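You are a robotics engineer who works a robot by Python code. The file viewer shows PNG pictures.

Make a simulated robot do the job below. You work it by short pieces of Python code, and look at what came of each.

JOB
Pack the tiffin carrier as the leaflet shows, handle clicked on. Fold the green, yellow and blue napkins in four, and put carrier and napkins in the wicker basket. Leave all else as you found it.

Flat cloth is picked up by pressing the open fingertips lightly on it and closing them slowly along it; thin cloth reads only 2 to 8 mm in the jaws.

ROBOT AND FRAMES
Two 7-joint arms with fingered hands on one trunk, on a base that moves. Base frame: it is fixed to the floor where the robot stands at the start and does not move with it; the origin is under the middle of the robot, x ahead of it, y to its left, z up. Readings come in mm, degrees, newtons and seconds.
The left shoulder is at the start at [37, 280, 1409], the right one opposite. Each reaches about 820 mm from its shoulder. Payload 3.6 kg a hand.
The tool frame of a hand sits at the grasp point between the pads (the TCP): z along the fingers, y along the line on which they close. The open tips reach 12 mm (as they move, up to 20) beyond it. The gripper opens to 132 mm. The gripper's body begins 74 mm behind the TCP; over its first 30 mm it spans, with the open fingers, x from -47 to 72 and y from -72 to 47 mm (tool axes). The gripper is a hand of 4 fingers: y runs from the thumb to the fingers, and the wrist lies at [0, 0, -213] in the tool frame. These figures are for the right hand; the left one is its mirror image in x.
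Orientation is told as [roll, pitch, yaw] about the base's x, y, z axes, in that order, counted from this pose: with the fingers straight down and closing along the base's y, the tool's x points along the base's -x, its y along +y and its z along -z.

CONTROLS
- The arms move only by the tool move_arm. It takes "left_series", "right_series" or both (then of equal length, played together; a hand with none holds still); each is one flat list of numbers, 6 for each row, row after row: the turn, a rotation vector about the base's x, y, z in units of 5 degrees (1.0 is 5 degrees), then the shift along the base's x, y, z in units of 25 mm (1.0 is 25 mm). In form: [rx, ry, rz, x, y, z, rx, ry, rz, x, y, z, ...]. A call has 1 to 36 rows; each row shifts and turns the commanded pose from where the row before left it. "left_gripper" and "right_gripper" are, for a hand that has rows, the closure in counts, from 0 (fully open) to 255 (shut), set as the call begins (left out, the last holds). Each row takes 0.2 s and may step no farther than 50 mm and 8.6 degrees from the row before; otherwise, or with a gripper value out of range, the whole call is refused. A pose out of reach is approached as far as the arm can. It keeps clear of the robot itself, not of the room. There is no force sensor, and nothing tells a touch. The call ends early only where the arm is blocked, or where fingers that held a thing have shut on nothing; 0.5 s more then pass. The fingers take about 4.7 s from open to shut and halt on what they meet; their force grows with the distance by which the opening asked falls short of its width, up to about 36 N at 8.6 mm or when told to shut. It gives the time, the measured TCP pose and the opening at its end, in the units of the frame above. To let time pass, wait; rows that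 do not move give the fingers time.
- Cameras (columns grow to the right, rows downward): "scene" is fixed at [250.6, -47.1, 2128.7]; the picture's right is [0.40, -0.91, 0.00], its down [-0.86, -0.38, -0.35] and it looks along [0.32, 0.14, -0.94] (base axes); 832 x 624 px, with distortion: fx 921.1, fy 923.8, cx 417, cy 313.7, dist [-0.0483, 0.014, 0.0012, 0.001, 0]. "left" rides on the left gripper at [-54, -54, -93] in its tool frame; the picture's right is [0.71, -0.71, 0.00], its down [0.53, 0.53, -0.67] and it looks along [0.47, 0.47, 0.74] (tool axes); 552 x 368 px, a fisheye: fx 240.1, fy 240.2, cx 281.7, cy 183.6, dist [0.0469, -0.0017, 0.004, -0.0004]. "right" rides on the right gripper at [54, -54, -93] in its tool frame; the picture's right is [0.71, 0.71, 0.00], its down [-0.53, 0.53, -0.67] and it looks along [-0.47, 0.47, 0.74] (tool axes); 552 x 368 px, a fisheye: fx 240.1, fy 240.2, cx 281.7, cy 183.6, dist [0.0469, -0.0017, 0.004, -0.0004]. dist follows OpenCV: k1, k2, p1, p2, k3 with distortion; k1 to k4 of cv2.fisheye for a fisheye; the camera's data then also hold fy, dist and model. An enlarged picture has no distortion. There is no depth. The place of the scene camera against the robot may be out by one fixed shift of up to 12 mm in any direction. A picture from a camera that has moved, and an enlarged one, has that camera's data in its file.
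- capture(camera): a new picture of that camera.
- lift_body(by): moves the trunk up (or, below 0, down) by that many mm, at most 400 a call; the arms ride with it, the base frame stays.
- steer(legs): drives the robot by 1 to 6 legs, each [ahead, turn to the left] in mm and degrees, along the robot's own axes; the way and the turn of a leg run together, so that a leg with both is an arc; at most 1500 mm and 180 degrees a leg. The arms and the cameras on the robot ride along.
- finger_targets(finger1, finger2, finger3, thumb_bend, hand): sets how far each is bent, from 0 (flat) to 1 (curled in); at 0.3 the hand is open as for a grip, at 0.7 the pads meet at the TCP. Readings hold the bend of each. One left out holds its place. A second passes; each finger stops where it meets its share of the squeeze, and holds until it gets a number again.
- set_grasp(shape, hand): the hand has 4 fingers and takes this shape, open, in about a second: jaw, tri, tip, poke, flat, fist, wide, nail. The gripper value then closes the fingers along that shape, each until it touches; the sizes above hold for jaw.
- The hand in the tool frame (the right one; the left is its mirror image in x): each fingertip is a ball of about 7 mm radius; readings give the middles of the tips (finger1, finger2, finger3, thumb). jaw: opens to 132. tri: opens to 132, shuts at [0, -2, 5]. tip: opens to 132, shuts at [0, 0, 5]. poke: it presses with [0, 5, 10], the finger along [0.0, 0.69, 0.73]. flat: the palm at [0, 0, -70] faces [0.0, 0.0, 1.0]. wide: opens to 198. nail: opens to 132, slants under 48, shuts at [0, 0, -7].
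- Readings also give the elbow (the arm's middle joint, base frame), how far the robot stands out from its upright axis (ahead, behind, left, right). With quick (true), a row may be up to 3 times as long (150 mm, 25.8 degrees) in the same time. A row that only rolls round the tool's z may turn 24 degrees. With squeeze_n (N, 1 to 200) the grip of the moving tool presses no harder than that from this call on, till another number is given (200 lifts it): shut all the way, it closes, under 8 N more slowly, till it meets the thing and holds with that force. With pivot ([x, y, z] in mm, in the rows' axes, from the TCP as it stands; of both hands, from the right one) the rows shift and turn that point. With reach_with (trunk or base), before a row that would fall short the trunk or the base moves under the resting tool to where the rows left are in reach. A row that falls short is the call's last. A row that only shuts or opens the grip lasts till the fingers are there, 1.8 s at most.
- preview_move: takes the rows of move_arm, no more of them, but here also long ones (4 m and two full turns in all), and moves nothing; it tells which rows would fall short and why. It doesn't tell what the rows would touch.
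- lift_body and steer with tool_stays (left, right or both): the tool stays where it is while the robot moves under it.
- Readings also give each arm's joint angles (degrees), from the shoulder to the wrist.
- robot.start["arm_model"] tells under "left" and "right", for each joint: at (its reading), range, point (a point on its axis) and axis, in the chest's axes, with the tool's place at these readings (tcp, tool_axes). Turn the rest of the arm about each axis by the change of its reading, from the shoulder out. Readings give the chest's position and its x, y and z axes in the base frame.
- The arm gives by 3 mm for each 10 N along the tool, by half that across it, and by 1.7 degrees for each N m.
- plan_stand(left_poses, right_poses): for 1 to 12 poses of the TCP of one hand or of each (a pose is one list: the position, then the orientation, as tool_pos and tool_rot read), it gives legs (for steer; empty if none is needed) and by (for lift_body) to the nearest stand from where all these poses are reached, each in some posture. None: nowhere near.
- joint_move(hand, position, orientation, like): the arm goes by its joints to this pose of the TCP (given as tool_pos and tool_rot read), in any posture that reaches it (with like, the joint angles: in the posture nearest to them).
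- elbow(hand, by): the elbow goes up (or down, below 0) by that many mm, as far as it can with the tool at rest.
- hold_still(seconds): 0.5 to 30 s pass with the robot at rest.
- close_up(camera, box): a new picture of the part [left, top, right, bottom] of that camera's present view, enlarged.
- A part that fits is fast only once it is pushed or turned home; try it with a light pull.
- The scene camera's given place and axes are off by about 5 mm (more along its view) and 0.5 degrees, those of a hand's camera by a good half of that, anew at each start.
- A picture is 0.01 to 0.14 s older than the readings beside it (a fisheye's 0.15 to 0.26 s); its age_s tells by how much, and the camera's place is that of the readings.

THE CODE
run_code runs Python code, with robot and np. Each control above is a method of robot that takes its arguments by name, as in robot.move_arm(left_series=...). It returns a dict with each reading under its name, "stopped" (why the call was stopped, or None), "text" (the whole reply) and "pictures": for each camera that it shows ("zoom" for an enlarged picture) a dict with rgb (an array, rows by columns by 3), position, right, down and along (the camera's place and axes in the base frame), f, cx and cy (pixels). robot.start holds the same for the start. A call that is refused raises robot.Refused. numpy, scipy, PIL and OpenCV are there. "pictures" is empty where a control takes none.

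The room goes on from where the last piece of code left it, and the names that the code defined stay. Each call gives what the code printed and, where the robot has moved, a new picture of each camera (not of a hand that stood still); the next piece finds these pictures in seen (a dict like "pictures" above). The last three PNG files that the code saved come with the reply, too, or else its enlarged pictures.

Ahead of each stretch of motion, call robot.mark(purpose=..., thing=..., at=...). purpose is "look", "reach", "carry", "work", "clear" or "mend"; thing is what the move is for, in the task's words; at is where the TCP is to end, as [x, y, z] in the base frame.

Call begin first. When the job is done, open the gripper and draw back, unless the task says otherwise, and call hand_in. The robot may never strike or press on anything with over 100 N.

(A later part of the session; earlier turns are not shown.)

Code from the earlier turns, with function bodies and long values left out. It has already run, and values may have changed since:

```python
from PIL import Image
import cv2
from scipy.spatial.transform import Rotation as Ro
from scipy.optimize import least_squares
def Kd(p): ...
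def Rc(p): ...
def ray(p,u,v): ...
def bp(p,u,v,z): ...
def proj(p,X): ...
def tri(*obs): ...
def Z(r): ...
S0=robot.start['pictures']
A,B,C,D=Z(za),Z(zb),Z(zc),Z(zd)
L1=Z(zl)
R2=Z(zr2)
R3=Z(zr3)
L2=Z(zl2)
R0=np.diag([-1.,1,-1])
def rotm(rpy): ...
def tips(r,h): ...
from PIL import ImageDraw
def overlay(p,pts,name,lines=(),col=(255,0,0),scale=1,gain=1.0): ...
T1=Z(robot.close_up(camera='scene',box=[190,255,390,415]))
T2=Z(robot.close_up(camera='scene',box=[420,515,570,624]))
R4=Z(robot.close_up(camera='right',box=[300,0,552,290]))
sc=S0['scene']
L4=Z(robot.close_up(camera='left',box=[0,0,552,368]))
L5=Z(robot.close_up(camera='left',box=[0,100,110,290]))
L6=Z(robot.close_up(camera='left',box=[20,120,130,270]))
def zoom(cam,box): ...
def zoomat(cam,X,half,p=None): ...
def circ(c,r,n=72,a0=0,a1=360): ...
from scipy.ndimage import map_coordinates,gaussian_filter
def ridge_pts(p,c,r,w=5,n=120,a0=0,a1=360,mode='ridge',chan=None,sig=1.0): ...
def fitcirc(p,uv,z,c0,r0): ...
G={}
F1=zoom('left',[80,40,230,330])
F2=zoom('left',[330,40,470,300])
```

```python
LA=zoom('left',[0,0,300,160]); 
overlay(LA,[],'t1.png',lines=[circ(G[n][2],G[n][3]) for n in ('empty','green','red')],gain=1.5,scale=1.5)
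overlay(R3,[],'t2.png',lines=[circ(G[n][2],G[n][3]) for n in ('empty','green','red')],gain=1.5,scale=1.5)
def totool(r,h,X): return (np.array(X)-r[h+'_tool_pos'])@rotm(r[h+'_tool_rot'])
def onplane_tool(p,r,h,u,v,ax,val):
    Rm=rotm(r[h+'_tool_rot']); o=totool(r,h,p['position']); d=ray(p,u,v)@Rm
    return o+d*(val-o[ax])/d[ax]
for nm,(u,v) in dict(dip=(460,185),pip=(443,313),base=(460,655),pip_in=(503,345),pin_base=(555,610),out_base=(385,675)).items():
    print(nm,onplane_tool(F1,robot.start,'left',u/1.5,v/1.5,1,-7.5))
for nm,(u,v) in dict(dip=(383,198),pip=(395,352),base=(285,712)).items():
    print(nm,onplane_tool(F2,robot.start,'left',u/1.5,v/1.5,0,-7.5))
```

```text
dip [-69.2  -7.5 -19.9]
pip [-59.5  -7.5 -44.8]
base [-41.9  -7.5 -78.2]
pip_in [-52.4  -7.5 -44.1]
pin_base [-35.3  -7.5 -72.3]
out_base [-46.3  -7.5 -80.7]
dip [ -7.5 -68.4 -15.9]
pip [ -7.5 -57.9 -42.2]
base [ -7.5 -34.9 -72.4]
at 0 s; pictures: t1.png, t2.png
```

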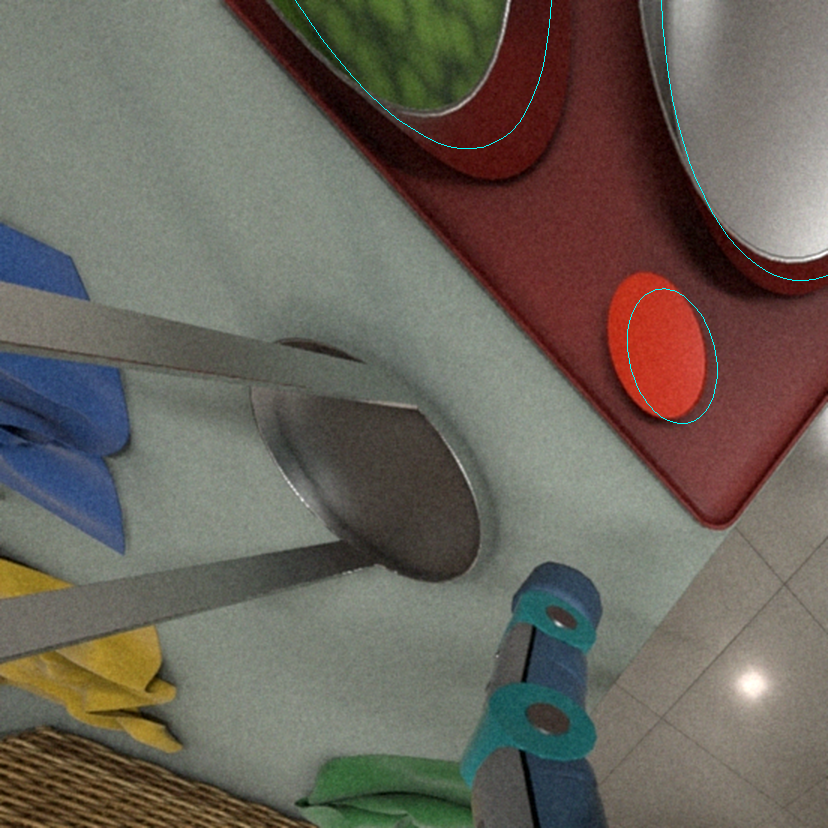

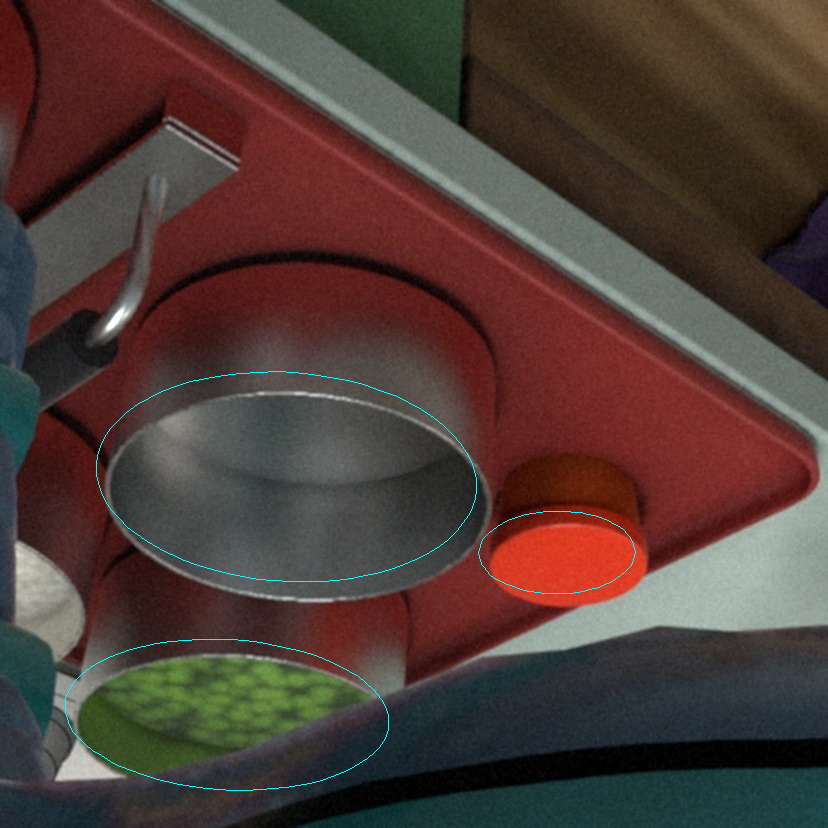

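```python
def corr(p,x):
    q=dict(p); Rr=Ro.from_rotvec(np.radians(x[3:6])).as_matrix(); M=Rr@Rc(p)
    q['position']=np.array(p['position'])+x[:3]; q['right'],q['down'],q['along']=M.T; return q
def seed(p,pts,z):
    P=np.array([bp(p,u,v,z) for u,v in pts]); M=np.c_[2*P[:,:2],np.ones(len(P))]
    s=np.linalg.lstsq(M,(P[:,:2]**2).sum(1),rcond=None)[0]
    return np.array([s[0],s[1],z]),np.sqrt(s[2]+s[0]**2+s[1]**2)
def refine(p,pts,z,w=2.5,**kw):
    c,r=seed(p,pts,z)
    for _ in range(2):
        uv=ridge_pts(p,c,r,w=w,**kw); x,e=fitcirc(p,uv,z,c,r); c=np.array([x[0],x[1],z]); r=x[2]
    P=np.array([bp(p,u,v,z) for u,v in uv]); ok=np.abs(np.hypot(P[:,0]-c[0],P[:,1]-c[1])-r)<0.6
    print('  circle',c,round(r,2),round(e,2),ok.sum(),len(ok)); return uv[ok],c,r
s=1/1.5
eR=refine(R3,np.array([(108,480),(290,393),(489,510),(310,600)])*s,840)
rR=refine(R3,np.array([(491,563),(570,524),(648,566),(572,606)])*s,820,mode='edge')
rL=refine(LA,np.array([(608,330),(645,272),(706,365),(670,418)])*s,820,mode='edge')
eL=refine(L4,np.array([(357,10),(390,105),(445,146),(505,90),(528,10)])/1.6,840)
gL=refine(L1,[(215,2),(270,55),(335,90),(380,65),(400,5)],840)
fL=refine(L1,[(197,310),(240,400),(290,442),(340,456),(378,410),(360,355),(240,267)],800)
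fS=refine(A,[(330,315),(440,276),(510,289),(606,410),(520,556),(430,581),(267,440)],800)
circs=[('empty',[(0,G['empty'][0],G['empty'][1]),(1,L4,eL[0]),(2,R3,eR[0])],[662,105,840,55]),
       ('green',[(0,G['green'][0],G['green'][1]),(1,L1,gL[0])],[790,183,840,55]),
       ('red',[(0,G['red'][0],G['red'][1]),(1,LA,rL[0]),(2,R3,rR[0])],[658,212,820,25]),
       ('ring',[(0,A,fS[0]),(1,L1,fL[0])],[740,370,800,60])]
pts=[('h1',[(0,C,231,520),(2,R3,238*s,162*s)]),('h2',[(0,C,318,557),(2,R3,166*s,119*s)]),
     ('p1',[(0,A,569,513),(1,L1,328,320)]),('p2',[(0,A,275,389),(1,L1,298,444)]),
     ('b1',[(0,D,496,251),(1,L1,98,435)]),('b2',[(0,D,716,337),(1,L1,55,201)]),
     ('y1',[(0,D,431,238),(1,L6,55/1.6,1)]),('y2',[(0,D,217,160),(1,L6,120/1.6,268/1.6)]),
     ('cc',[(0,sc,745,547),(2,R2,181,311)])]
tl,tr=tips(robot.start,'left'),tips(robot.start,'right')
fing=[(T1,tl[2],(310,553)),(T1,tl[3],(624,436)),(T2,tr[1],(172,425)),(T2,tr[2],(630,232))]
def res(x,show=False):
    cs=x[:18].reshape(3,6); o=[cs[0,:3]/8,cs[0,3:]/0.5,cs[1,:3]/4,cs[1,3:]/.45,cs[2,:3]/4,cs[2,3:]/.45]; k=18
    for nm,ob,_ in circs:
        c=x[k:k+4];k+=4
        if show: print(nm,c)
        for ci,p,uv in ob:
            q=corr(p,cs[ci]); P=np.array([bp(q,u,v,c[2]) for u,v in uv[::max(1,len(uv)//16)]])
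            o.append((np.hypot(P[:,0]-c[0],P[:,1]-c[1])-c[3])/0.5)
    for nm,ob in pts:
        X,e=tri(*[(corr(p,cs[ci]),u,v) for ci,p,u,v in ob]) if show else (None,None)
        if show: print(nm,X,e)
        (c1,p1,u1,v1),(c2,p2,u2,v2)=ob; q1,q2=corr(p1,cs[c1]),corr(p2,cs[c2]); n=np.cross(ray(q1,u1,v1),ray(q2,u2,v2)); n/=np.linalg.norm(n)
        o.append([n@(q1['position']-q2['position'])/1.5])
    for p,X,uv in fing:
        o.append((bp(corr(p,cs[0]),*uv,X[2])-X)[:2]/4)
    return np.concatenate(o)
x0=np.r_[np.zeros(18),np.concatenate([c[2] for c in circs])]
sol=least_squares(res,x0,loss='soft_l1'); print(sol.x[:18].reshape(3,6).round(2).tolist()); res(sol.x,True); CS0=sol.x[:18].reshape(3,6)
```

```text
circle [667.6 113.7 840. ] 55.44 0.21 114 120
  circle [660.8 219.8 820. ] 25.79 0.17 112 120
  circle [666.8 215.3 820. ] 26.72 0.06 120 120
  circle [671.7 101.  840. ] 57.95 0.1 58 59
  circle [805.  185.6 840. ] 57.84 0.09 30 33
  circle [781.4 412.1 800. ] 65.83 0.4 79 120
  circle [765.6 396.1 800. ] 60.38 0.22 76 120
[[-0.01, 2.28, 1.89, 0.03, -0.12, -0.16], [-1.68, -2.51, -4.53, 0.29, 0.33, -0.46], [3.15, -0.62, 3.82, -0.06, -0.37, 0.05]]
empty [661.6 105.  854.2  54.3]
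green [786.8 182.9 854.7  54.4]
red [658.9 212.3 831.4  25.4]
ring [760.2 389.2 827.8  59.5]
h1 [594.3  22.5 818.7] [0.2, 0.2]
h2 [594.3  -0.8 818.7] [0.0, 0.0]
p1 [750.3 332.8 823.8] [0.1, 0.1]
p2 [751.  448.2 826.1] [0.1, 0.1]
b1 [903.4 594.3 806.7] [0.6, 0.6]
b2 [904.4 405.4 805. ] [0.5, 0.5]
y1 [884.1 640.3 820. ] [3.6, 3.6]
y2 [889.7 838.1 803.3] [1.3, 1.3]
cc [ 570.3 -416.1  792.7] [0.3, 0.3]
at 0 s; pictures: none, as the robot has not moved
```

```python
SC=CS0[0].copy()
def S(p): return corr(p,SC)
def height_over(p,u,v,xy):
    d=ray(p,u,v); o=p['position']; t=((np.array(xy[:2])-o[:2])@d[:2])/(d[:2]@d[:2]); X=o+t*d
    return X,round(float(np.linalg.norm(X[:2]-xy[:2])),1)
print(height_over(S(A),511,253,np.array([750.3,332.8])),height_over(S(A),171,115,np.array([751,448.2])))
for z in (1010,1020):
    print(z,[bp(S(A),u,v,z) for u,v in [(508,252),(514,255),(539,197),(544,200),(168,114),(175,117),(201,61),(207,64)]])
print('handle plate',[bp(S(C),u,v,818.7) for u,v in [(231,520),(318,557),(519,109),(434,73)]])
Lb=corr(L6,CS0[1]); 
print('basket bottom near corner',bp(Lb,618/1.6,525/1.6,802), bp(S(D),0,365,802), 'far bottom',bp(S(D),218,62,802))
print('counter end',bp(Lb,650/1.6,675/1.6,802))
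for z in (920,940,960):
    print(z,'rim',bp(Lb,490/1.6,705/1.6,z),bp(Lb,428/1.6,812/1.6,z),bp(Lb,0,575/1.6,z),bp(Lb,0,725/1.6,z),'scene',bp(S(D),0,205,z),bp(S(D),150,0,z))
def ortho(p,z,x0,x1,y0,y1,s=1.0,gain=1.4,grid=50):
    xs=np.arange(x1,x0,-1/s); ys=np.arange(y1,y0,-1/s); YY,XX=np.meshgrid(ys,xs)
    q=proj(p,np.c_[XX.ravel(),YY.ravel(),np.full(XX.size,z)]).astype(np.float32).reshape(*XX.shape,2)
    im=cv2.remap(p['rgb'],q[...,0],q[...,1],cv2.INTER_CUBIC)
    im=Image.fromarray(np.clip(im*float(gain),0,255).astype(np.uint8)); d=ImageDraw.Draw(im,'RGBA')
    if grid:
        for x in range(int(np.ceil(x0/grid))*grid,int(x1),grid): d.line([0,(x1-x)*s,im.width,(x1-x)*s],fill=(255,255,255,50)); d.text((2,(x1-x)*s),str(x),fill=(255,255,0))
        for y in range(int(np.ceil(y0/grid))*grid,int(y1),grid): d.line([(y1-y)*s,0,(y1-y)*s,im.height],fill=(255,255,255,50)); d.text(((y1-y)*s+2,2),str(y),fill=(255,255,0))
    return im
ortho(S(B),854,560,900,-220,290,2).save('t1.png')
ortho(S(D),805,560,1120,280,1000,1.5).save('t2.png')
```

```text
(array([ 750.3,  332.8, 1012.1]), 0.0) (array([ 749.8,  449.4, 1015.5]), 1.7)
1010 [array([ 751.2,  334.5, 1010. ]), array([ 751. ,  332.3, 1010. ]), array([ 772.3,  334.1, 1010. ]), array([ 772. ,  332.2, 1010. ]), array([ 752.2,  452.8, 1010. ]), array([ 752.1,  450.3, 1010. ]), array([ 773.2,  452.2, 1010. ]), array([ 773.,  450., 1010.])]
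1020 [array([ 746.7,  331.1, 1020. ]), array([ 746.6,  329. , 1020. ]), array([ 767.7,  330.7, 1020. ]), array([ 767.3,  328.9, 1020. ]), array([ 747.7,  448.4, 1020. ]), array([ 747.7,  445.9, 1020. ]), array([ 768.6,  447.8, 1020. ]), array([ 768.4,  445.6, 1020. ])]
handle plate [array([594.4,  22.4, 818.7]), array([594.3,  -0.8, 818.7]), array([722.7,  -3.3, 818.7]), array([723. ,  20. , 818.7])]
basket bottom near corner [666.3 914.5 802. ] [664.8 895.1 802. ] far bottom [973.6 886.4 802. ]
counter end [ 603.2 1144.   802. ]
920 rim [651.1 920.7 920. ] [ 660.1 1164.2  920. ] [834.6 919.2 920. ] [ 858.6 1168.9  920. ] scene [739.  883.2 920. ] [937.6 879.2 920. ]
940 rim [644.2 854.5 940. ] [ 652.3 1075.9  940. ] [811. 853. 940.] [ 832.9 1080.2  940. ] scene [730.9 867.8 940. ] [926.2 863.9 940. ]
960 rim [637.2 788.2 960. ] [644.6 987.6 960. ] [787.5 786.9 960. ] [807.1 991.4 960. ] scene [722.8 852.5 960. ] [914.9 848.7 960. ]
at 0 s; pictures: t1.png, t2.png
```

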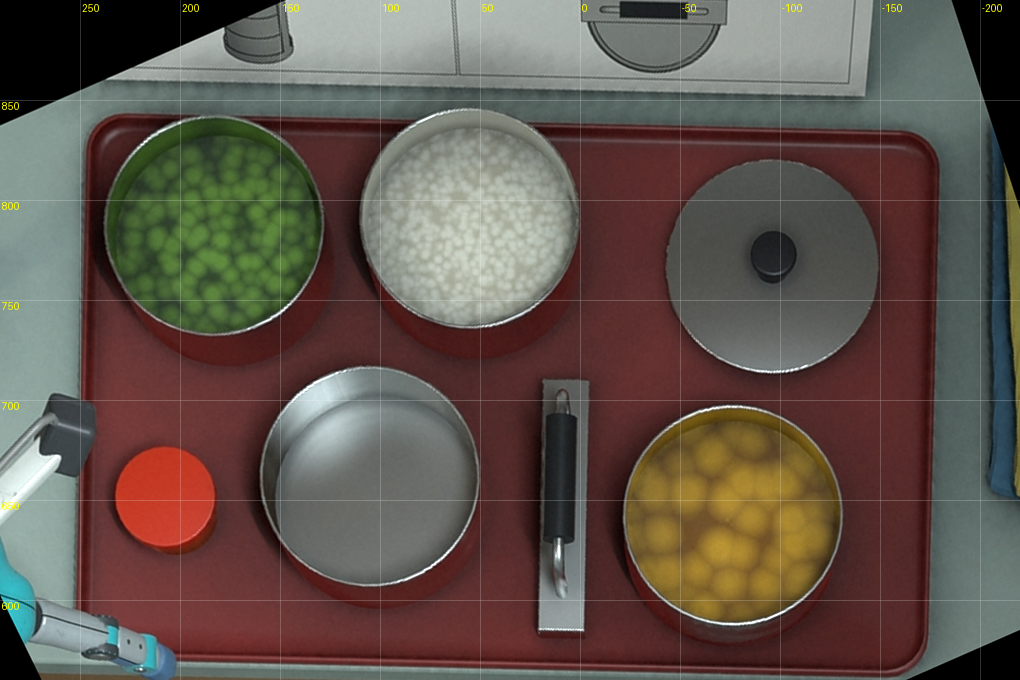

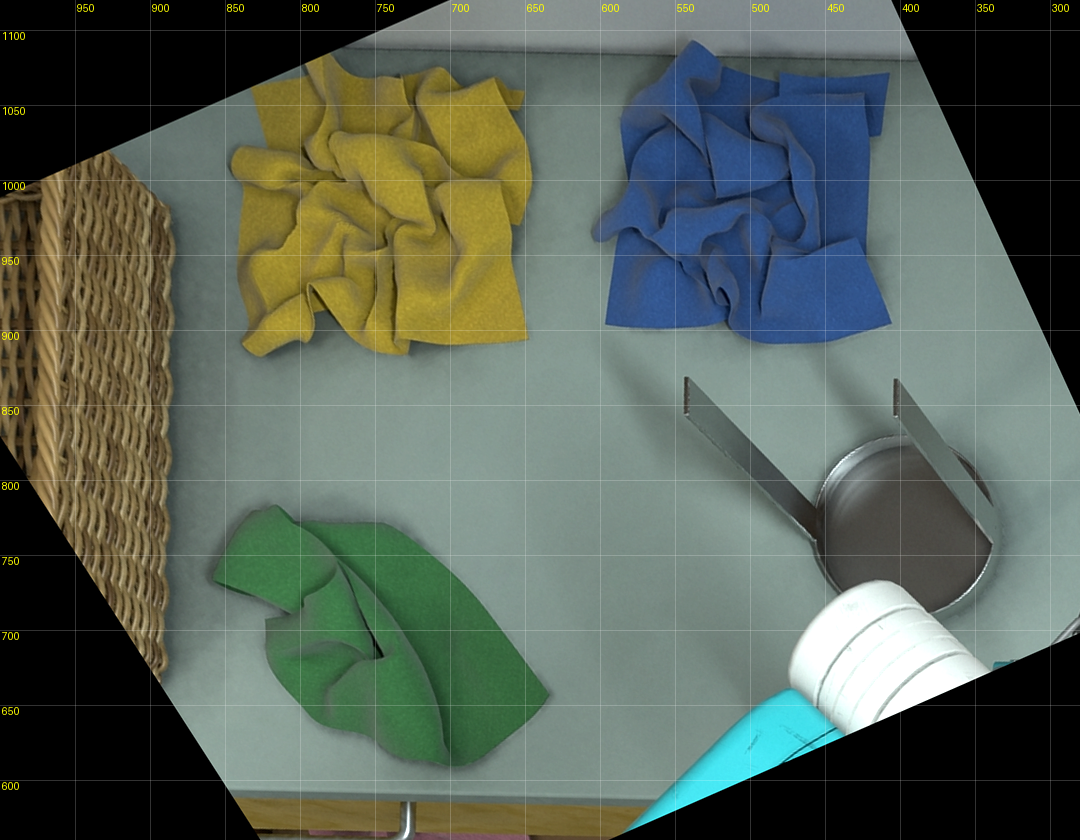

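```python
AM=robot.start['arm_model']
def fk(h,q,full=False):
    m=AM[h]; Rr=np.eye(3); t=np.zeros(3); P=[]
    for i in range(7):
        p=np.array(m['point'][i]); a=np.array(m['axis'][i]); a=a/np.linalg.norm(a)
        P.append(Rr@p+t)
        Ri=Ro.from_rotvec(a*np.radians(q[i]-m['at'][i])).as_matrix()
        t=t+Rr@(p-Ri@p); Rr=Rr@Ri
    X=Rr@np.array(m['tcp'])+t; Rt=Rr@np.array(m['tool_axes']).T
    return (X,Rt,np.array(P)) if full else (X,Rt)
def ik(h,X,Rt,chest,q0=None,hd=0,w=0.02):
    Rz=Ro.from_euler('z',hd,degrees=True).as_matrix()
    Xc=Rz.T@(np.array(X,float)-chest); Rc_=Rz.T@Rt; m=AM[h]; lo,hi=np.array(m['range']).T
    q0=np.array(m['at'] if q0 is None else q0,float)
    def f(q):
        x,r=fk(h,q); return np.r_[x-Xc,200*Ro.from_matrix(r@Rc_.T).as_rotvec(),w*(q-q0)]
    s=least_squares(f,np.clip(q0,lo+2.1,hi-2.1),bounds=(lo+2,hi-2))
    x,r,P=fk(h,s.x,True)
    return s.x,float(np.linalg.norm(s.fun[:6])),P@Rz.T+chest
print(fk('right',AM['right']['at'],True))
RP=[[791,55,838,0,0,45],[643,-78,838,0,0,45],[780,-98,825,0,0,45],[761,391,838,0,0,45],[761,391,1070,0,0,45],[658,10,850,0,0,0],[904,406,805,0,0,0]]
LP=[[761,391,1060,0,0,0],[800,1010,1100,0,0,0],[904,596,805,0,0,0],[890,838,805,0,0,0]]
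for kw in (dict(right_poses=RP),dict(right_poses=RP[:6]),dict(left_poses=LP),dict(right_poses=RP,left_poses=LP)):
    try: print(robot.plan_stand(**kw)['text'])
    except Exception as e: print('err',e)
print(robot.preview_move(right_series=[0,0,0,18,7,-8])['text'])
```

```text
(array([ 327.4, -125.4, -351.4]), array([[-1., -0., -0.],
       [-0.,  1.,  0.],
       [ 0.,  0., -1.]]), array([[  18.7, -214.6,    1.5],
       [  38.6, -276. ,   22.9],
       [ 127.6, -299. ,   40.8],
       [ 344.1, -333.1,   62.9],
       [ 358.8, -265.1,   -4.2],
       [ 328.9, -125.7, -138.5],
       [ 328.5, -125.6, -193.5]]))
legs: [[0.0, 53.1], [375.0, 0.0], [0.0, 6.9]]
by: -300.0
legs: [[0.0, 53.1], [375.0, 0.0], [0.0, -23.1]]
by: -200.0
legs: [[0.0, 69.4], [640.8, 0.0], [0.0, -129.4]]
by: -200.0
legs: None
by: None
right hand would fall short: row 1 (row 1: the arm is stretched; short by 282.0 mm and 0.0 degrees; no clear posture reaches the last pose from here; it does with the base 300.0 mm ahead and 0.0 to the left and the trunk moved by -300.0; with reach_with the robot looks for a place from which the rows are in reach)
right fingertips at the last pose, as now bent (base frame): [[707.0, 49.0, 842.0], [778.0, 122.0, 842.0], [851.0, 50.0, 841.0], [779.0, -23.0, 841.0]]
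at 0 s; pictures: scene
```

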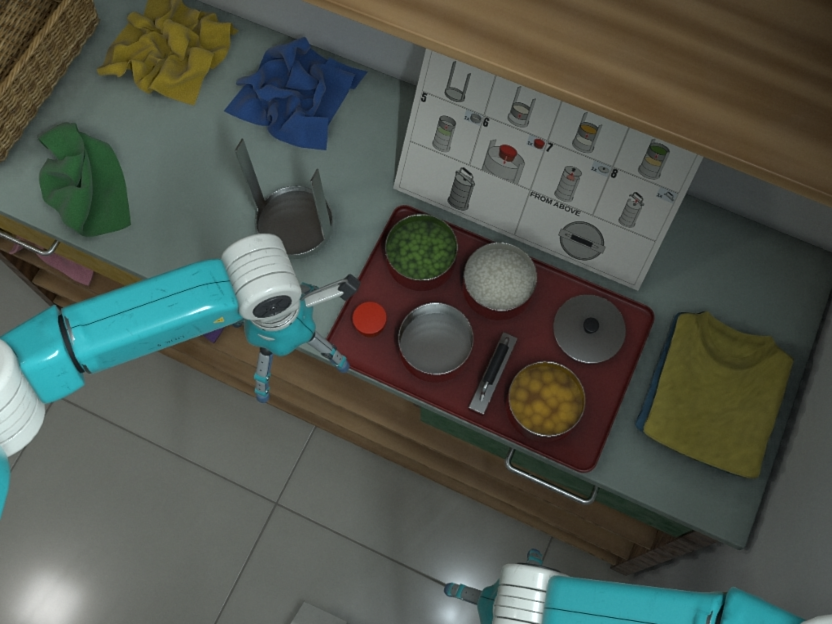

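```python
tests=[('right',[791,55,838],[0,0,-45]),('right',[643,-78,838],[0,0,-45]),('right',[780,-98,825],[0,0,-45]),('right',[761,391,838],[0,0,-45]),('right',[761,391,1075],[0,0,-45]),('right',[658,10,850],[0,0,-45]),('right',[905,406,808],[0,0,-45]),
('left',[761,391,1060],[0,0,45]),('left',[790,1010,1200],[0,0,45]),('left',[904,596,808],[0,0,45]),('left',[890,838,808],[0,0,45]),('left',[895,648,808],[0,0,45]),('left',[900,1010,830],[0,0,45])]
for ch in ([305,470,1180],[305,470,1100],[305,430,1180]):
    print(ch)
    for h,X,rp in tests:
        q,e,P=ik(h,X,rotm(rp),np.array(ch,float))
        sh=np.array(ch)+[37,280 if h=='left' else -280,10]
        print(' ',h,X,'err',round(e,1),'d',round(np.linalg.norm(P[5]-sh)),q,'elbow',P[3])
```

```text
[305, 470, 1180]
  right [791, 55, 838] err 0.0 d 489 [  82.4   64.8 -112.9   82.2  106.1  -52.1  -18.7] elbow [ 570.2  -22.6 1221.4]
  right [643, -78, 838] err 0.0 d 426 [  84.    92.4 -126.5  100.3  101.2  -42.5  -31. ] elbow [ 443.3  -98.1 1259.6]
  right [780, -98, 825] err 0.0 d 546 [  69.2   70.6 -104.    60.8  114.6  -56.6  -48.6] elbow [ 534.8  -56.  1186.2]
  right [761, 391, 838] err 0.0 d 485 [  92.4   26.2 -109.4   83.9  100.5  -55.    26.1] elbow [ 656.3  174.1 1211.7]
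  right [761, 391, 1075] err 0.0 d 475 [113.9  38.9 -98.7  89.1 119.4 -75.3  20. ] elbow [ 618.4  146.1 1347.5]
  right [658, 10, 850] err 0.0 d 385 [  91.9   85.8 -129.6  110.8   92.6  -43.4   -9.9] elbow [ 478.7  -80.5 1271.4]
  right [905, 406, 808] err 16.4 d 603 [ 79.2  -1.7 -92.   11.2 101.6 -68.7 -18.1] elbow [ 624.   298.7 1107.2]
  left [761, 391, 1060] err 0.0 d 558 [  91.6    2.6  -51.4   58.2 -104.1  106.7   25. ] elbow [ 639.3  642.5 1197.1]
  left [790, 1010, 1200] err 0.0 d 564 [ 93.4  76.4 -67.   54.8 -85.6 113.  -44.6] elbow [ 525.6  982.6 1298.3]
  left [904, 596, 808] err 2.9 d 603 [  74.8    3.   -61.1   11.4 -108.5   74.4  -23.9] elbow [ 632.7  670.3 1104.9]
  left [890, 838, 808] err 0.0 d 580 [  59.4   37.1  -54.2   41.7 -109.5   79.4  -32.8] elbow [ 609.3  870.8 1083.4]
  left [895, 648, 808] err 0.0 d 587 [  66.6   17.5  -57.6   36.8 -114.    80.2  -16.4] elbow [ 634.9  759.6 1081.8]
  left [900, 1010, 830] err 21.8 d 602 [ 65.9  40.8 -68.4  11.1 -88.8  71.3 -64. ] elbow [ 617.3  877.8 1116.5]
[305, 470, 1100]
  right [791, 55, 838] err 0.0 d 472 [  91.9   70.8 -113.    87.7  108.7  -60.   -18.8] elbow [ 550.7  -32.5 1186.7]
  right [643, -78, 838] err 0.0 d 407 [  94.7  101.9 -123.4  105.4  101.2  -57.1  -32.2] elbow [ 397.7 -104.3 1202.5]
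  right [780, -98, 825] err 0.0 d 529 [  80.5   77.5 -107.9   68.   114.9  -63.2  -46.5] elbow [ 518.2  -64.8 1157. ]
  right [761, 391, 838] err 0.0 d 468 [ 100.6   31.5 -106.3   89.6  106.6  -60.4   25.3] elbow [ 648.7  160.8 1186. ]
  right [761, 391, 1075] err 0.0 d 498 [119.7  40.  -95.   82.8 124.7 -84.8  16.4] elbow [ 601.8  149.3 1297.5]
  right [658, 10, 850] err 0.0 d 367 [ 100.4   95.3 -123.9  115.6   97.2  -57.9  -13.8] elbow [ 432.6  -92.6 1212.9]
  right [905, 406, 808] err 3.8 d 604 [ 87.    0.2 -92.8  11.6 106.6 -78.1 -18.3] elbow [ 633.2  301.6 1069. ]
  left [761, 391, 1060] err 0.0 d 575 [102.1   3.3 -48.9  50.6 -98.2 110.9  22.4] elbow [ 630.3  629.6 1173.8]
  left [790, 1010, 1200] err 0.1 d 600 [ 118.5   66.4 -107.4   31.4  -66.9  113.   -58.6] elbow [ 542.9  922.8 1289.7]
  left [904, 596, 808] err 0.0 d 589 [  75.4   14.3  -56.4   35.9 -111.9   87.5  -12.3] elbow [ 647.6  728.4 1044.5]
  left [890, 838, 808] err 0.0 d 562 [  62.9   43.9  -52.1   53.1 -107.5   88.5  -27.5] elbow [ 607.2  897.8 1037. ]
  left [895, 648, 808] err 0.0 d 569 [  70.2   24.2  -55.2   49.6 -111.9   89.9  -10.5] elbow [ 642.4  788.9 1032.3]
  left [900, 1010, 830] err 11.6 d 602 [ 72.6  43.6 -63.6  11.1 -94.8  81.2 -64.3] elbow [ 624.5  880.7 1077.9]
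[305, 430, 1180]
  right [791, 55, 838] err 0.0 d 479 [  84.5   61.5 -113.9   85.3  104.3  -51.5  -11.7] elbow [ 583.3  -47.5 1224.6]
  right [643, -78, 838] err 0.0 d 402 [  87.7   90.3 -129.3  106.4   95.4  -41.6  -20.2] elbow [ 455.2 -132.6 1264.4]
  right [780, -98, 825] err 0.0 d 526 [  73.1   70.7 -107.7   69.2  111.9  -53.9  -39.8] elbow [ 539.2  -92.6 1198.7]
  right [761, 391, 838] err 0.0 d 503 [  92.3   20.  -107.3   78.   101.6  -57.3   26.7] elbow [ 656.8  166.9 1201.8]
  right [761, 391, 1075] err 0.0 d 493 [113.9  32.3 -96.8  83.4 119.6 -76.6  21.7] elbow [ 625.6  140.6 1340.9]
  right [658, 10, 850] err 0.0 d 368 [  94.1   81.4 -130.8  114.9   88.8  -42.7    0.2] elbow [ 500.  -107.9 1274.9]
  right [905, 406, 808] err 26.8 d 603 [ 80.   -4.9 -91.3  11.2 100.1 -66.9 -14.5] elbow [ 617.2  275.8 1108.1]
  left [761, 391, 1060] err 0.0 d 533 [  87.8    9.7  -51.5   68.7 -102.4  108.5   27.4] elbow [ 650.6  644.6 1187.5]
  left [790, 1010, 1200] err 0.0 d 583 [ 94.5  74.4 -68.3  43.1 -89.6 113.  -55.1] elbow [ 534.1  935.  1300.2]
  left [904, 596, 808] err 0.0 d 598 [  70.    12.   -57.9   25.4 -112.7   77.9  -20.9] elbow [ 637.9  685.3 1092.1]
  left [890, 838, 808] err 0.0 d 588 [  59.7   38.4  -53.6   35.9 -108.1   78.3  -39.6] elbow [ 608.4  836.6 1088. ]
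  left [895, 648, 808] err 0.0 d 582 [  64.4   22.9  -56.9   41.1 -113.5   80.7  -18.2] elbow [ 630.9  751.3 1079. ]
  left [900, 1010, 830] err 34.1 d 602 [ 65.   43.9 -72.   11.1 -84.3  68.5 -67.2] elbow [ 609.6  853.5 1117. ]
at 0 s; pictures: none, as the robot has not moved
```

```python
Fb=corr(F2,CS0[1])
for z in (20,100,200): print(z,[bp(Fb,u/1.5,v/1.5,z) for u,v in [(175,163),(225,118),(238,115),(290,45),(355,5)]])
for z in (0,50,100): print(z,[bp(S(sc),u,v,z) for u,v in [(313,425),(150,352),(500,510),(600,565),(625,573)]])
Rb=corr(R4,CS0[2])
for z in (0,50,100): print(z,[bp(Rb,u/1.5,v/1.5,z) for u,v in [(335,265),(410,350),(490,430)]])
def simdrive(legs,pts):
    x=y=h=0; out=[]
    for a,t in legs:
        for i in range(20):
            h+=np.radians(t)/40; x+=a/20*np.cos(h); y+=a/20*np.sin(h); h+=np.radians(t)/40
            Rz=np.array([[np.cos(h),-np.sin(h)],[np.sin(h),np.cos(h)]]); out.append(np.array(pts)@Rz.T+[x,y])
    return np.array(out),(x,y,np.degrees(h))
for legs in ([[0,90],[195,0],[463,-90]],[[80,75],[190,0],[300,-75]],[[120,80],[245,0],[245,-80]]):
    o,e=simdrive(legs,[[260,230],[260,-230],[-260,230],[-260,-230],[340,300],[330,-125],[345,-400]])
    print(legs,np.round(e,1),'max x',o[:,:,0].max(0),'min y',o[:,:,1].min(0))
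b=zoom('scene',[140,330,640,600]); overlay(b,[],'t1.png',gain=1.8)
```

```text
20 [array([228.6, 223.2,  20. ]), array([224.6, 119.9,  20. ]), array([212.6, 101.6,  20. ]), array([237.2, -10.2,  20. ]), array([ 211.3, -106.1,   20. ])]
100 [array([253.3, 220.8, 100. ]), array([249.6, 124.9, 100. ]), array([238.5, 107.9, 100. ]), array([261.3,   4.1, 100. ]), array([237.2, -85. , 100. ])]
200 [array([284.2, 217.8, 200. ]), array([280.9, 131.1, 200. ]), array([270.8, 115.7, 200. ]), array([291.4,  21.9, 200. ]), array([269.7, -58.6, 200. ])]
0 [array([621.3, 385.5,   0. ]), array([623.5, 829.8,   0. ]), array([614.9, -93.5,   0. ]), array([ 591.3, -345.7,    0. ]), array([ 597.3, -403.3,    0. ])]
50 [array([612.6, 375.4,  50. ]), array([614.8, 809.3,  50. ]), array([606.3, -92.4,  50. ]), array([ 583.3, -338.6,   50. ]), array([ 589.2, -394.9,   50. ])]
100 [array([603.9, 365.3, 100. ]), array([606. , 788.8, 100. ]), array([597.8, -91.2, 100. ]), array([ 575.3, -331.6,  100. ]), array([ 581. , -386.5,  100. ])]
0 [array([ 601. , -376.7,    0. ]), array([644.7, 162. ,   0. ]), array([ 662.5, 1148.6,    0. ])]
50 [array([ 586.9, -368.1,   50. ]), array([628.7, 147. ,  50. ]), array([ 645.7, 1090.5,   50. ])]
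100 [array([ 572.8, -359.5,  100. ]), array([612.7, 132. , 100. ]), array([ 628.9, 1032.3,  100. ])]
[[0, 90], [195, 0], [463, -90]] [294.8 489.8   0. ] max x [554.8 554.8  34.8 230.  634.8 624.8 655.4] min y [ 249.7 -208.9 -260.  -347.1  325.8  -98.7 -371.7]
[[80, 75], [190, 0], [300, -75]] [329.6 398.7   0. ] max x [589.6 589.6  69.6 263.1 669.6 659.6 714.6] min y [ 246.6 -212.4 -146.3 -329.2  321.7 -103.  -376.4]
[[120, 80], [245, 0], [245, -80]] [300.  457.3  -0. ] max x [560.  565.7  40.  308.6 640.  630.  711.6] min y [ 247.8 -211.1 -145.1 -323.2  323.2 -101.5 -374.8]
at 0 s; pictures: t1.png
```

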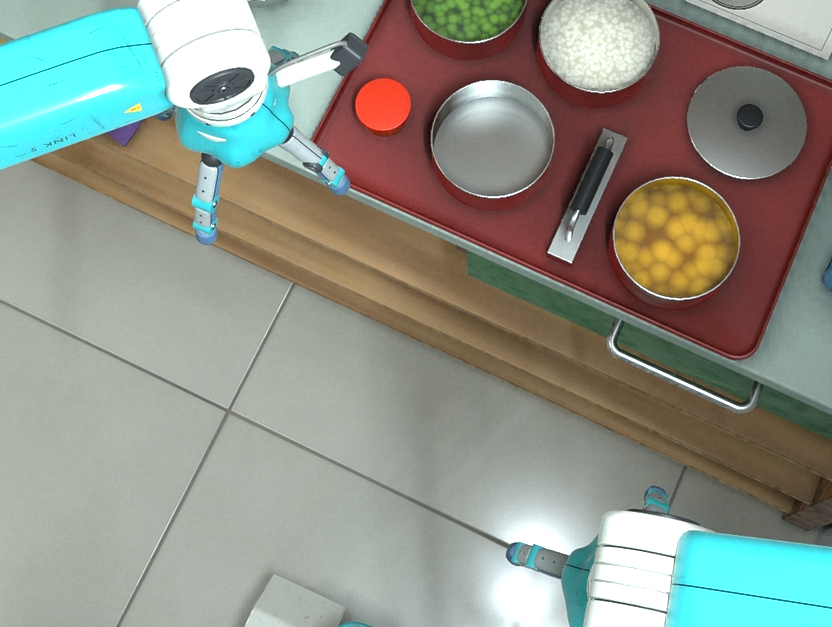

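```python
print('behind',[bp(corr(L4,CS0[1]),u/1.6,v/1.6,0) for u,v in [(478,490),(400,535),(625,425)]])
ST=dict(robot.start)
def upd(r):
    for k,v in r.items():
        if k!='pictures': ST[k]=v
    if r.get('stopped'): print('STOPPED:',r['stopped'])
    return r
def pose(h): return np.array(ST[h+'_tool_pos'],float),rotm(ST[h+'_tool_rot'])
def rep(*hs):
    for h in hs or ('left','right'):
        print(h,ST[h+'_tool_pos'],ST[h+'_tool_rot'],'w',ST[h+'_grip_width'],ST[h+'_shape'],'q',ST[h+'_joint angles'],'elb',ST[h+'_elbow'])
    print('t',ST['time'],'base',ST.get('robot x, y, heading'),'chest',ST.get('chest position'))
from scipy.spatial.transform import Slerp
def asR(r,R): return R if r is None else (rotm(r) if np.ndim(r)==1 else np.array(r))
def dense(h,wps,rad=40,start=None):
    """dense path with rounded corners; wps: list of (pos,rot or None)"""
    p,R=pose(h) if start is None else start; P=[p];Rs=[R]
    for x,r in wps:
        P.append(P[-1] if x is None else np.array(x,float)); Rs.append(asR(r,Rs[-1]))
    Ls=[max(np.linalg.norm(P[i+1]-P[i]),np.degrees(Ro.from_matrix(Rs[i+1]@Rs[i].T).magnitude())*5.0,1e-3) for i in range(len(P)-1)]
    s=np.r_[0,np.cumsum(Ls)]; u=np.linspace(0,s[-1],600); P=np.array(P)
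    X=np.c_[[np.interp(u,s,P[:,k]) for k in range(3)]].T
    for i in range(1,len(P)-1):
        a=min(rad,Ls[i-1]/2,Ls[i]/2); m=np.abs(u-s[i])<a
        if a>0 and m.any():
            t=((u[m]-s[i]+a)/(2*a))[:,None]; p0=P[i]+(P[i-1]-P[i])*a/Ls[i-1]; p2=P[i]+(P[i+1]-P[i])*a/Ls[i]
            X[m]=(1-t)**2*p0+2*t*(1-t)*P[i]+t**2*p2
    return u,X,Slerp(s,Ro.from_matrix(np.array(Rs)))
def prof(n,e0=2,e1=3):
    i=np.arange(n); w=np.minimum(1,np.minimum((i+1)/(e0+1),(n-i)/(e1+1))); return np.r_[0,np.cumsum(w)]/w.sum()
def nrows(L,v,e0=2,e1=3):
    n=1
    while np.diff(prof(n,e0,e1)).max()*L>v: n+=1
    return n
def torows(D,n,e0=2,e1=3):
    u,X,sl=D; t=np.clip(prof(n,e0,e1)*u[-1],0,u[-1]); x=np.c_[[np.interp(t,u,X[:,k]) for k in range(3)]].T; r=sl(t)
    return np.c_[np.degrees((r[1:]*r[:-1].inv()).as_rotvec())/5,np.diff(x,axis=0)/25]
def go(left=None,right=None,v=38,lg=None,rg=None,rad=40,hold=0,e0=2,e1=3,dry=False,**kw):
    Ds={h:dense(h,w,rad) for h,w in (('left',left),('right',right)) if w is not None}
    n=max(nrows(D[0][-1],v,e0,e1) for D in Ds.values())
    rows={h:np.r_[torows(D,n,e0,e1),np.zeros((hold,6))] for h,D in Ds.items()}
    N=n+hold
    if dry:
        print(robot.preview_move(**{h+'_series':r[:36].ravel().tolist() for h,r in rows.items()})['text'],N); return
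    for a in range(0,N,36):
        k={h+'_series':r[a:a+36].ravel().tolist() for h,r in rows.items()}
        if lg is not None: k['left_gripper']=int(lg)
        if rg is not None: k['right_gripper']=int(rg)
        r=upd(robot.move_arm(**k,**kw))
        if r['stopped']: break
    return r
robot.mark(purpose='reach',thing='rice tin',at=[635,365,1045])
r=go(left=[([340,300,1075],[0,0,0])]); rep()
r=upd(robot.lift_body(by=-230,tool_stays='both')); print(r['text'])
```

```text
behind [array([-837.2, 1117.2,    0. ]), array([-917.4, 2433.9,    0. ]), array([-941.3,  -88.7,    0. ])]
left [339.4, 299.8, 1076.2] [-0.1, -0.1, 0.3] w 132.0 jaw q [39.8, 67.8, -54.8, 125.7, -110.4, 85.5, -26.6] elb [184.2, 543.0, 1323.0]
right [329.3, -125.5, 1045.5] [0.1, 0.5, 0.3] w 132.0 jaw q [96.5, 34.1, -118.4, 116.8, 80.1, -46.6, 11.4] elb [345.1, -332.7, 1460.8]
t 2.9 base [-2.0, -0.7, 0.2] chest [1.0, 0.0, 1398.5]
STOPPED: the arm was blocked; the commanded pose is now the measured one
time: 6.8
left_tool_pos: [339.3, 300.4, 1077.8]
left_tool_rot: [-0.2, -0.1, 0.3]
left_grip_width: 132.0
left_shape: jaw
left_bend: [0.3, 0.3, 0.3, 0.3]
left_fingertips: [[-73.1, -0.1, 5.0], [1.2, 72.0, 5.1], [72.7, 0.2, 5.3], [0.5, -73.3, 5.2]]
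left_joint angles: [52.8, 74.8, -42.7, 131.0, -88.3, 97.2, -23.5]
left_elbow: [195.9, 549.9, 1255.0]
right_tool_pos: [325.1, -119.9, 1046.8]
right_tool_rot: [-0.1, 1.0, 1.8]
right_grip_width: 132.0
right_shape: jaw
right_bend: [0.3, 0.3, 0.3, 0.3]
right_fingertips: [[71.2, -0.7, 4.9], [-0.4, 72.1, 4.3], [-72.5, 0.5, 4.9], [0.4, -73.0, 4.6]]
right_joint angles: [116.9, 43.4, -114.0, 125.2, 104.7, -50.5, -1.1]
right_elbow: [305.1, -347.1, 1439.8]
trunk travel left (down, up): [-539.0, 137.0]
robot x, y, heading: [-2.0, -0.7, 0.2]
stands out: [420.0, 260.0, 620.0, 420.0]
chest position: [2.3, 0.7, 1261.9]
chest axes: [[1.0, 0.0002, -0.0059], [-0.0002, 1.0, -0.0006], [0.0059, 0.0006, 1.0]]
stopped: the arm was blocked; the commanded pose is now the measured one
at 7 s; pictures: scene, right, left
```

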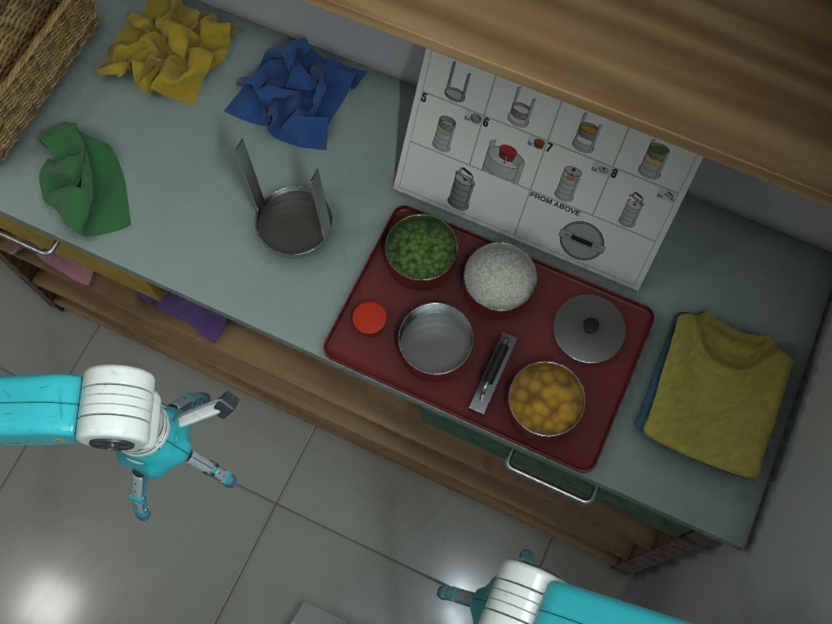

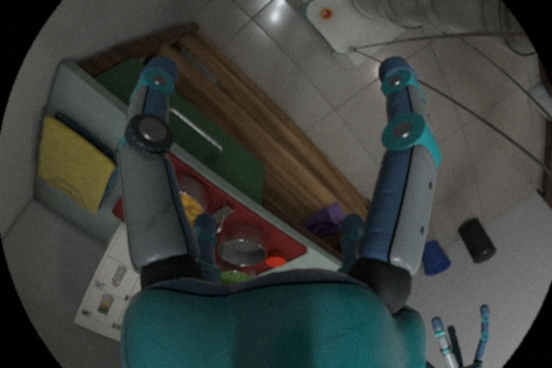

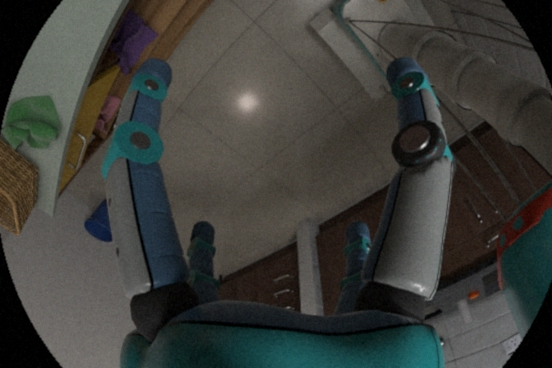

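```python
A2=zoom('scene',[220,125,360,265]); D2=zoom('scene',[0,0,380,260])
robot.mark(purpose='reach',thing='rice tin',at=[310,650,1045])
r=upd(robot.steer(legs=[[120,80],[280,0]])); rep(); print(ST['stands out'])
```

```text
left [-33.2, 743.0, 1077.9] [-0.2, -0.2, 78.3] w 132.0 jaw q [52.6, 75.0, -42.6, 131.0, -88.4, 97.1, -23.7] elb [-306.9, 655.1, 1255.1]
right [374.3, 641.2, 1047.2] [-0.1, 1.0, 79.8] w 132.0 jaw q [116.9, 43.2, -113.8, 125.1, 104.8, -50.6, -1.0] elb [592.9, 576.0, 1439.0]
t 12.8 base [189.4, 351.2, 78.0] chest [190.2, 350.0, 1261.8]
[420.0, 260.0, 620.0, 420.0]
at 13 s; pictures: scene, right, left, 042_zoom.png, 043_zoom.png
```

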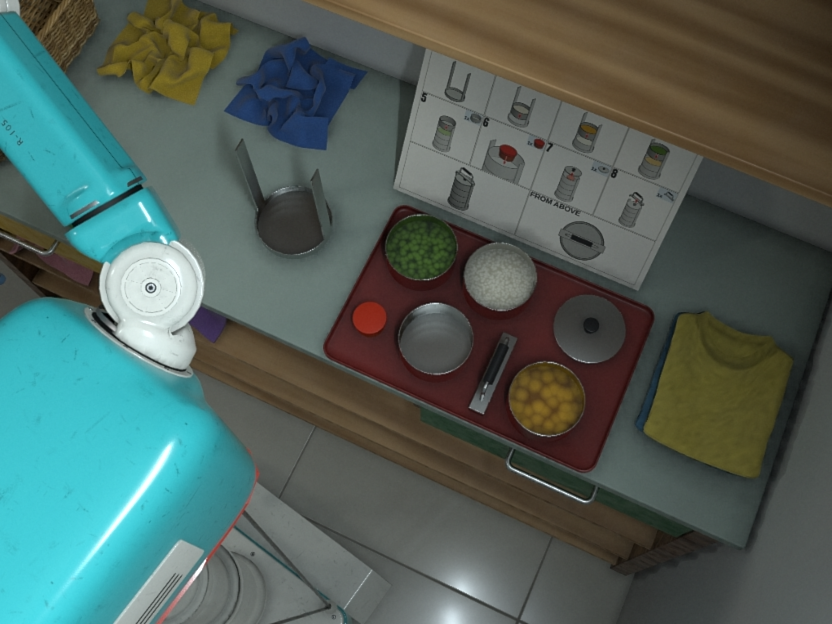

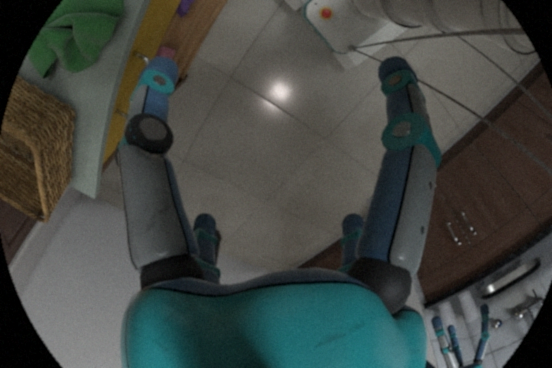

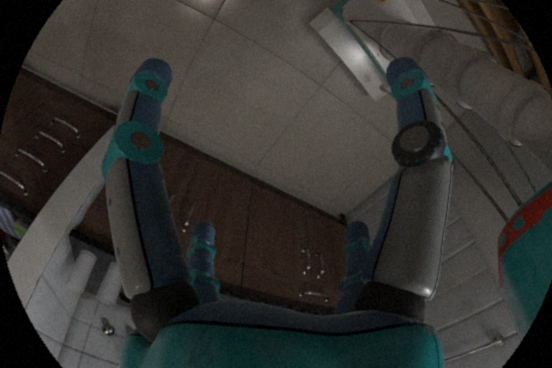

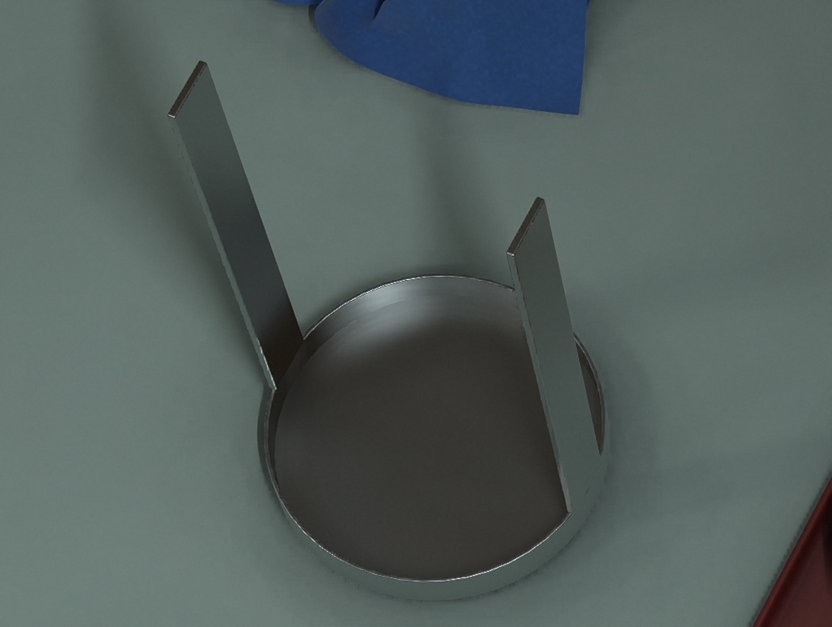

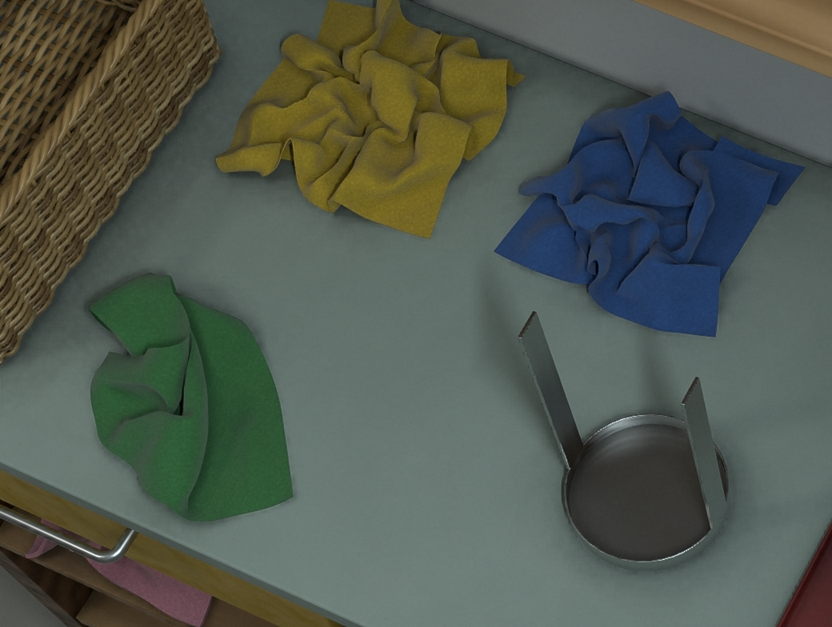

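```python
W1=zoom('right',[0,0,552,368]); overlay(W1,[],'t1.png',gain=1.6,scale=1.6)
W2=zoom('right',[0,0,150,240]); overlay(W2,[],'t2.png',gain=1.6,scale=1.6)
W3=zoom('scene',[230,0,500,120]); overlay(W3,[],'t3.png',gain=1.3)
print(W1['f'],W2['f'])
```

```text
128.7 128.7
at 13 s; pictures: t1.png, t2.png, t3.png
```

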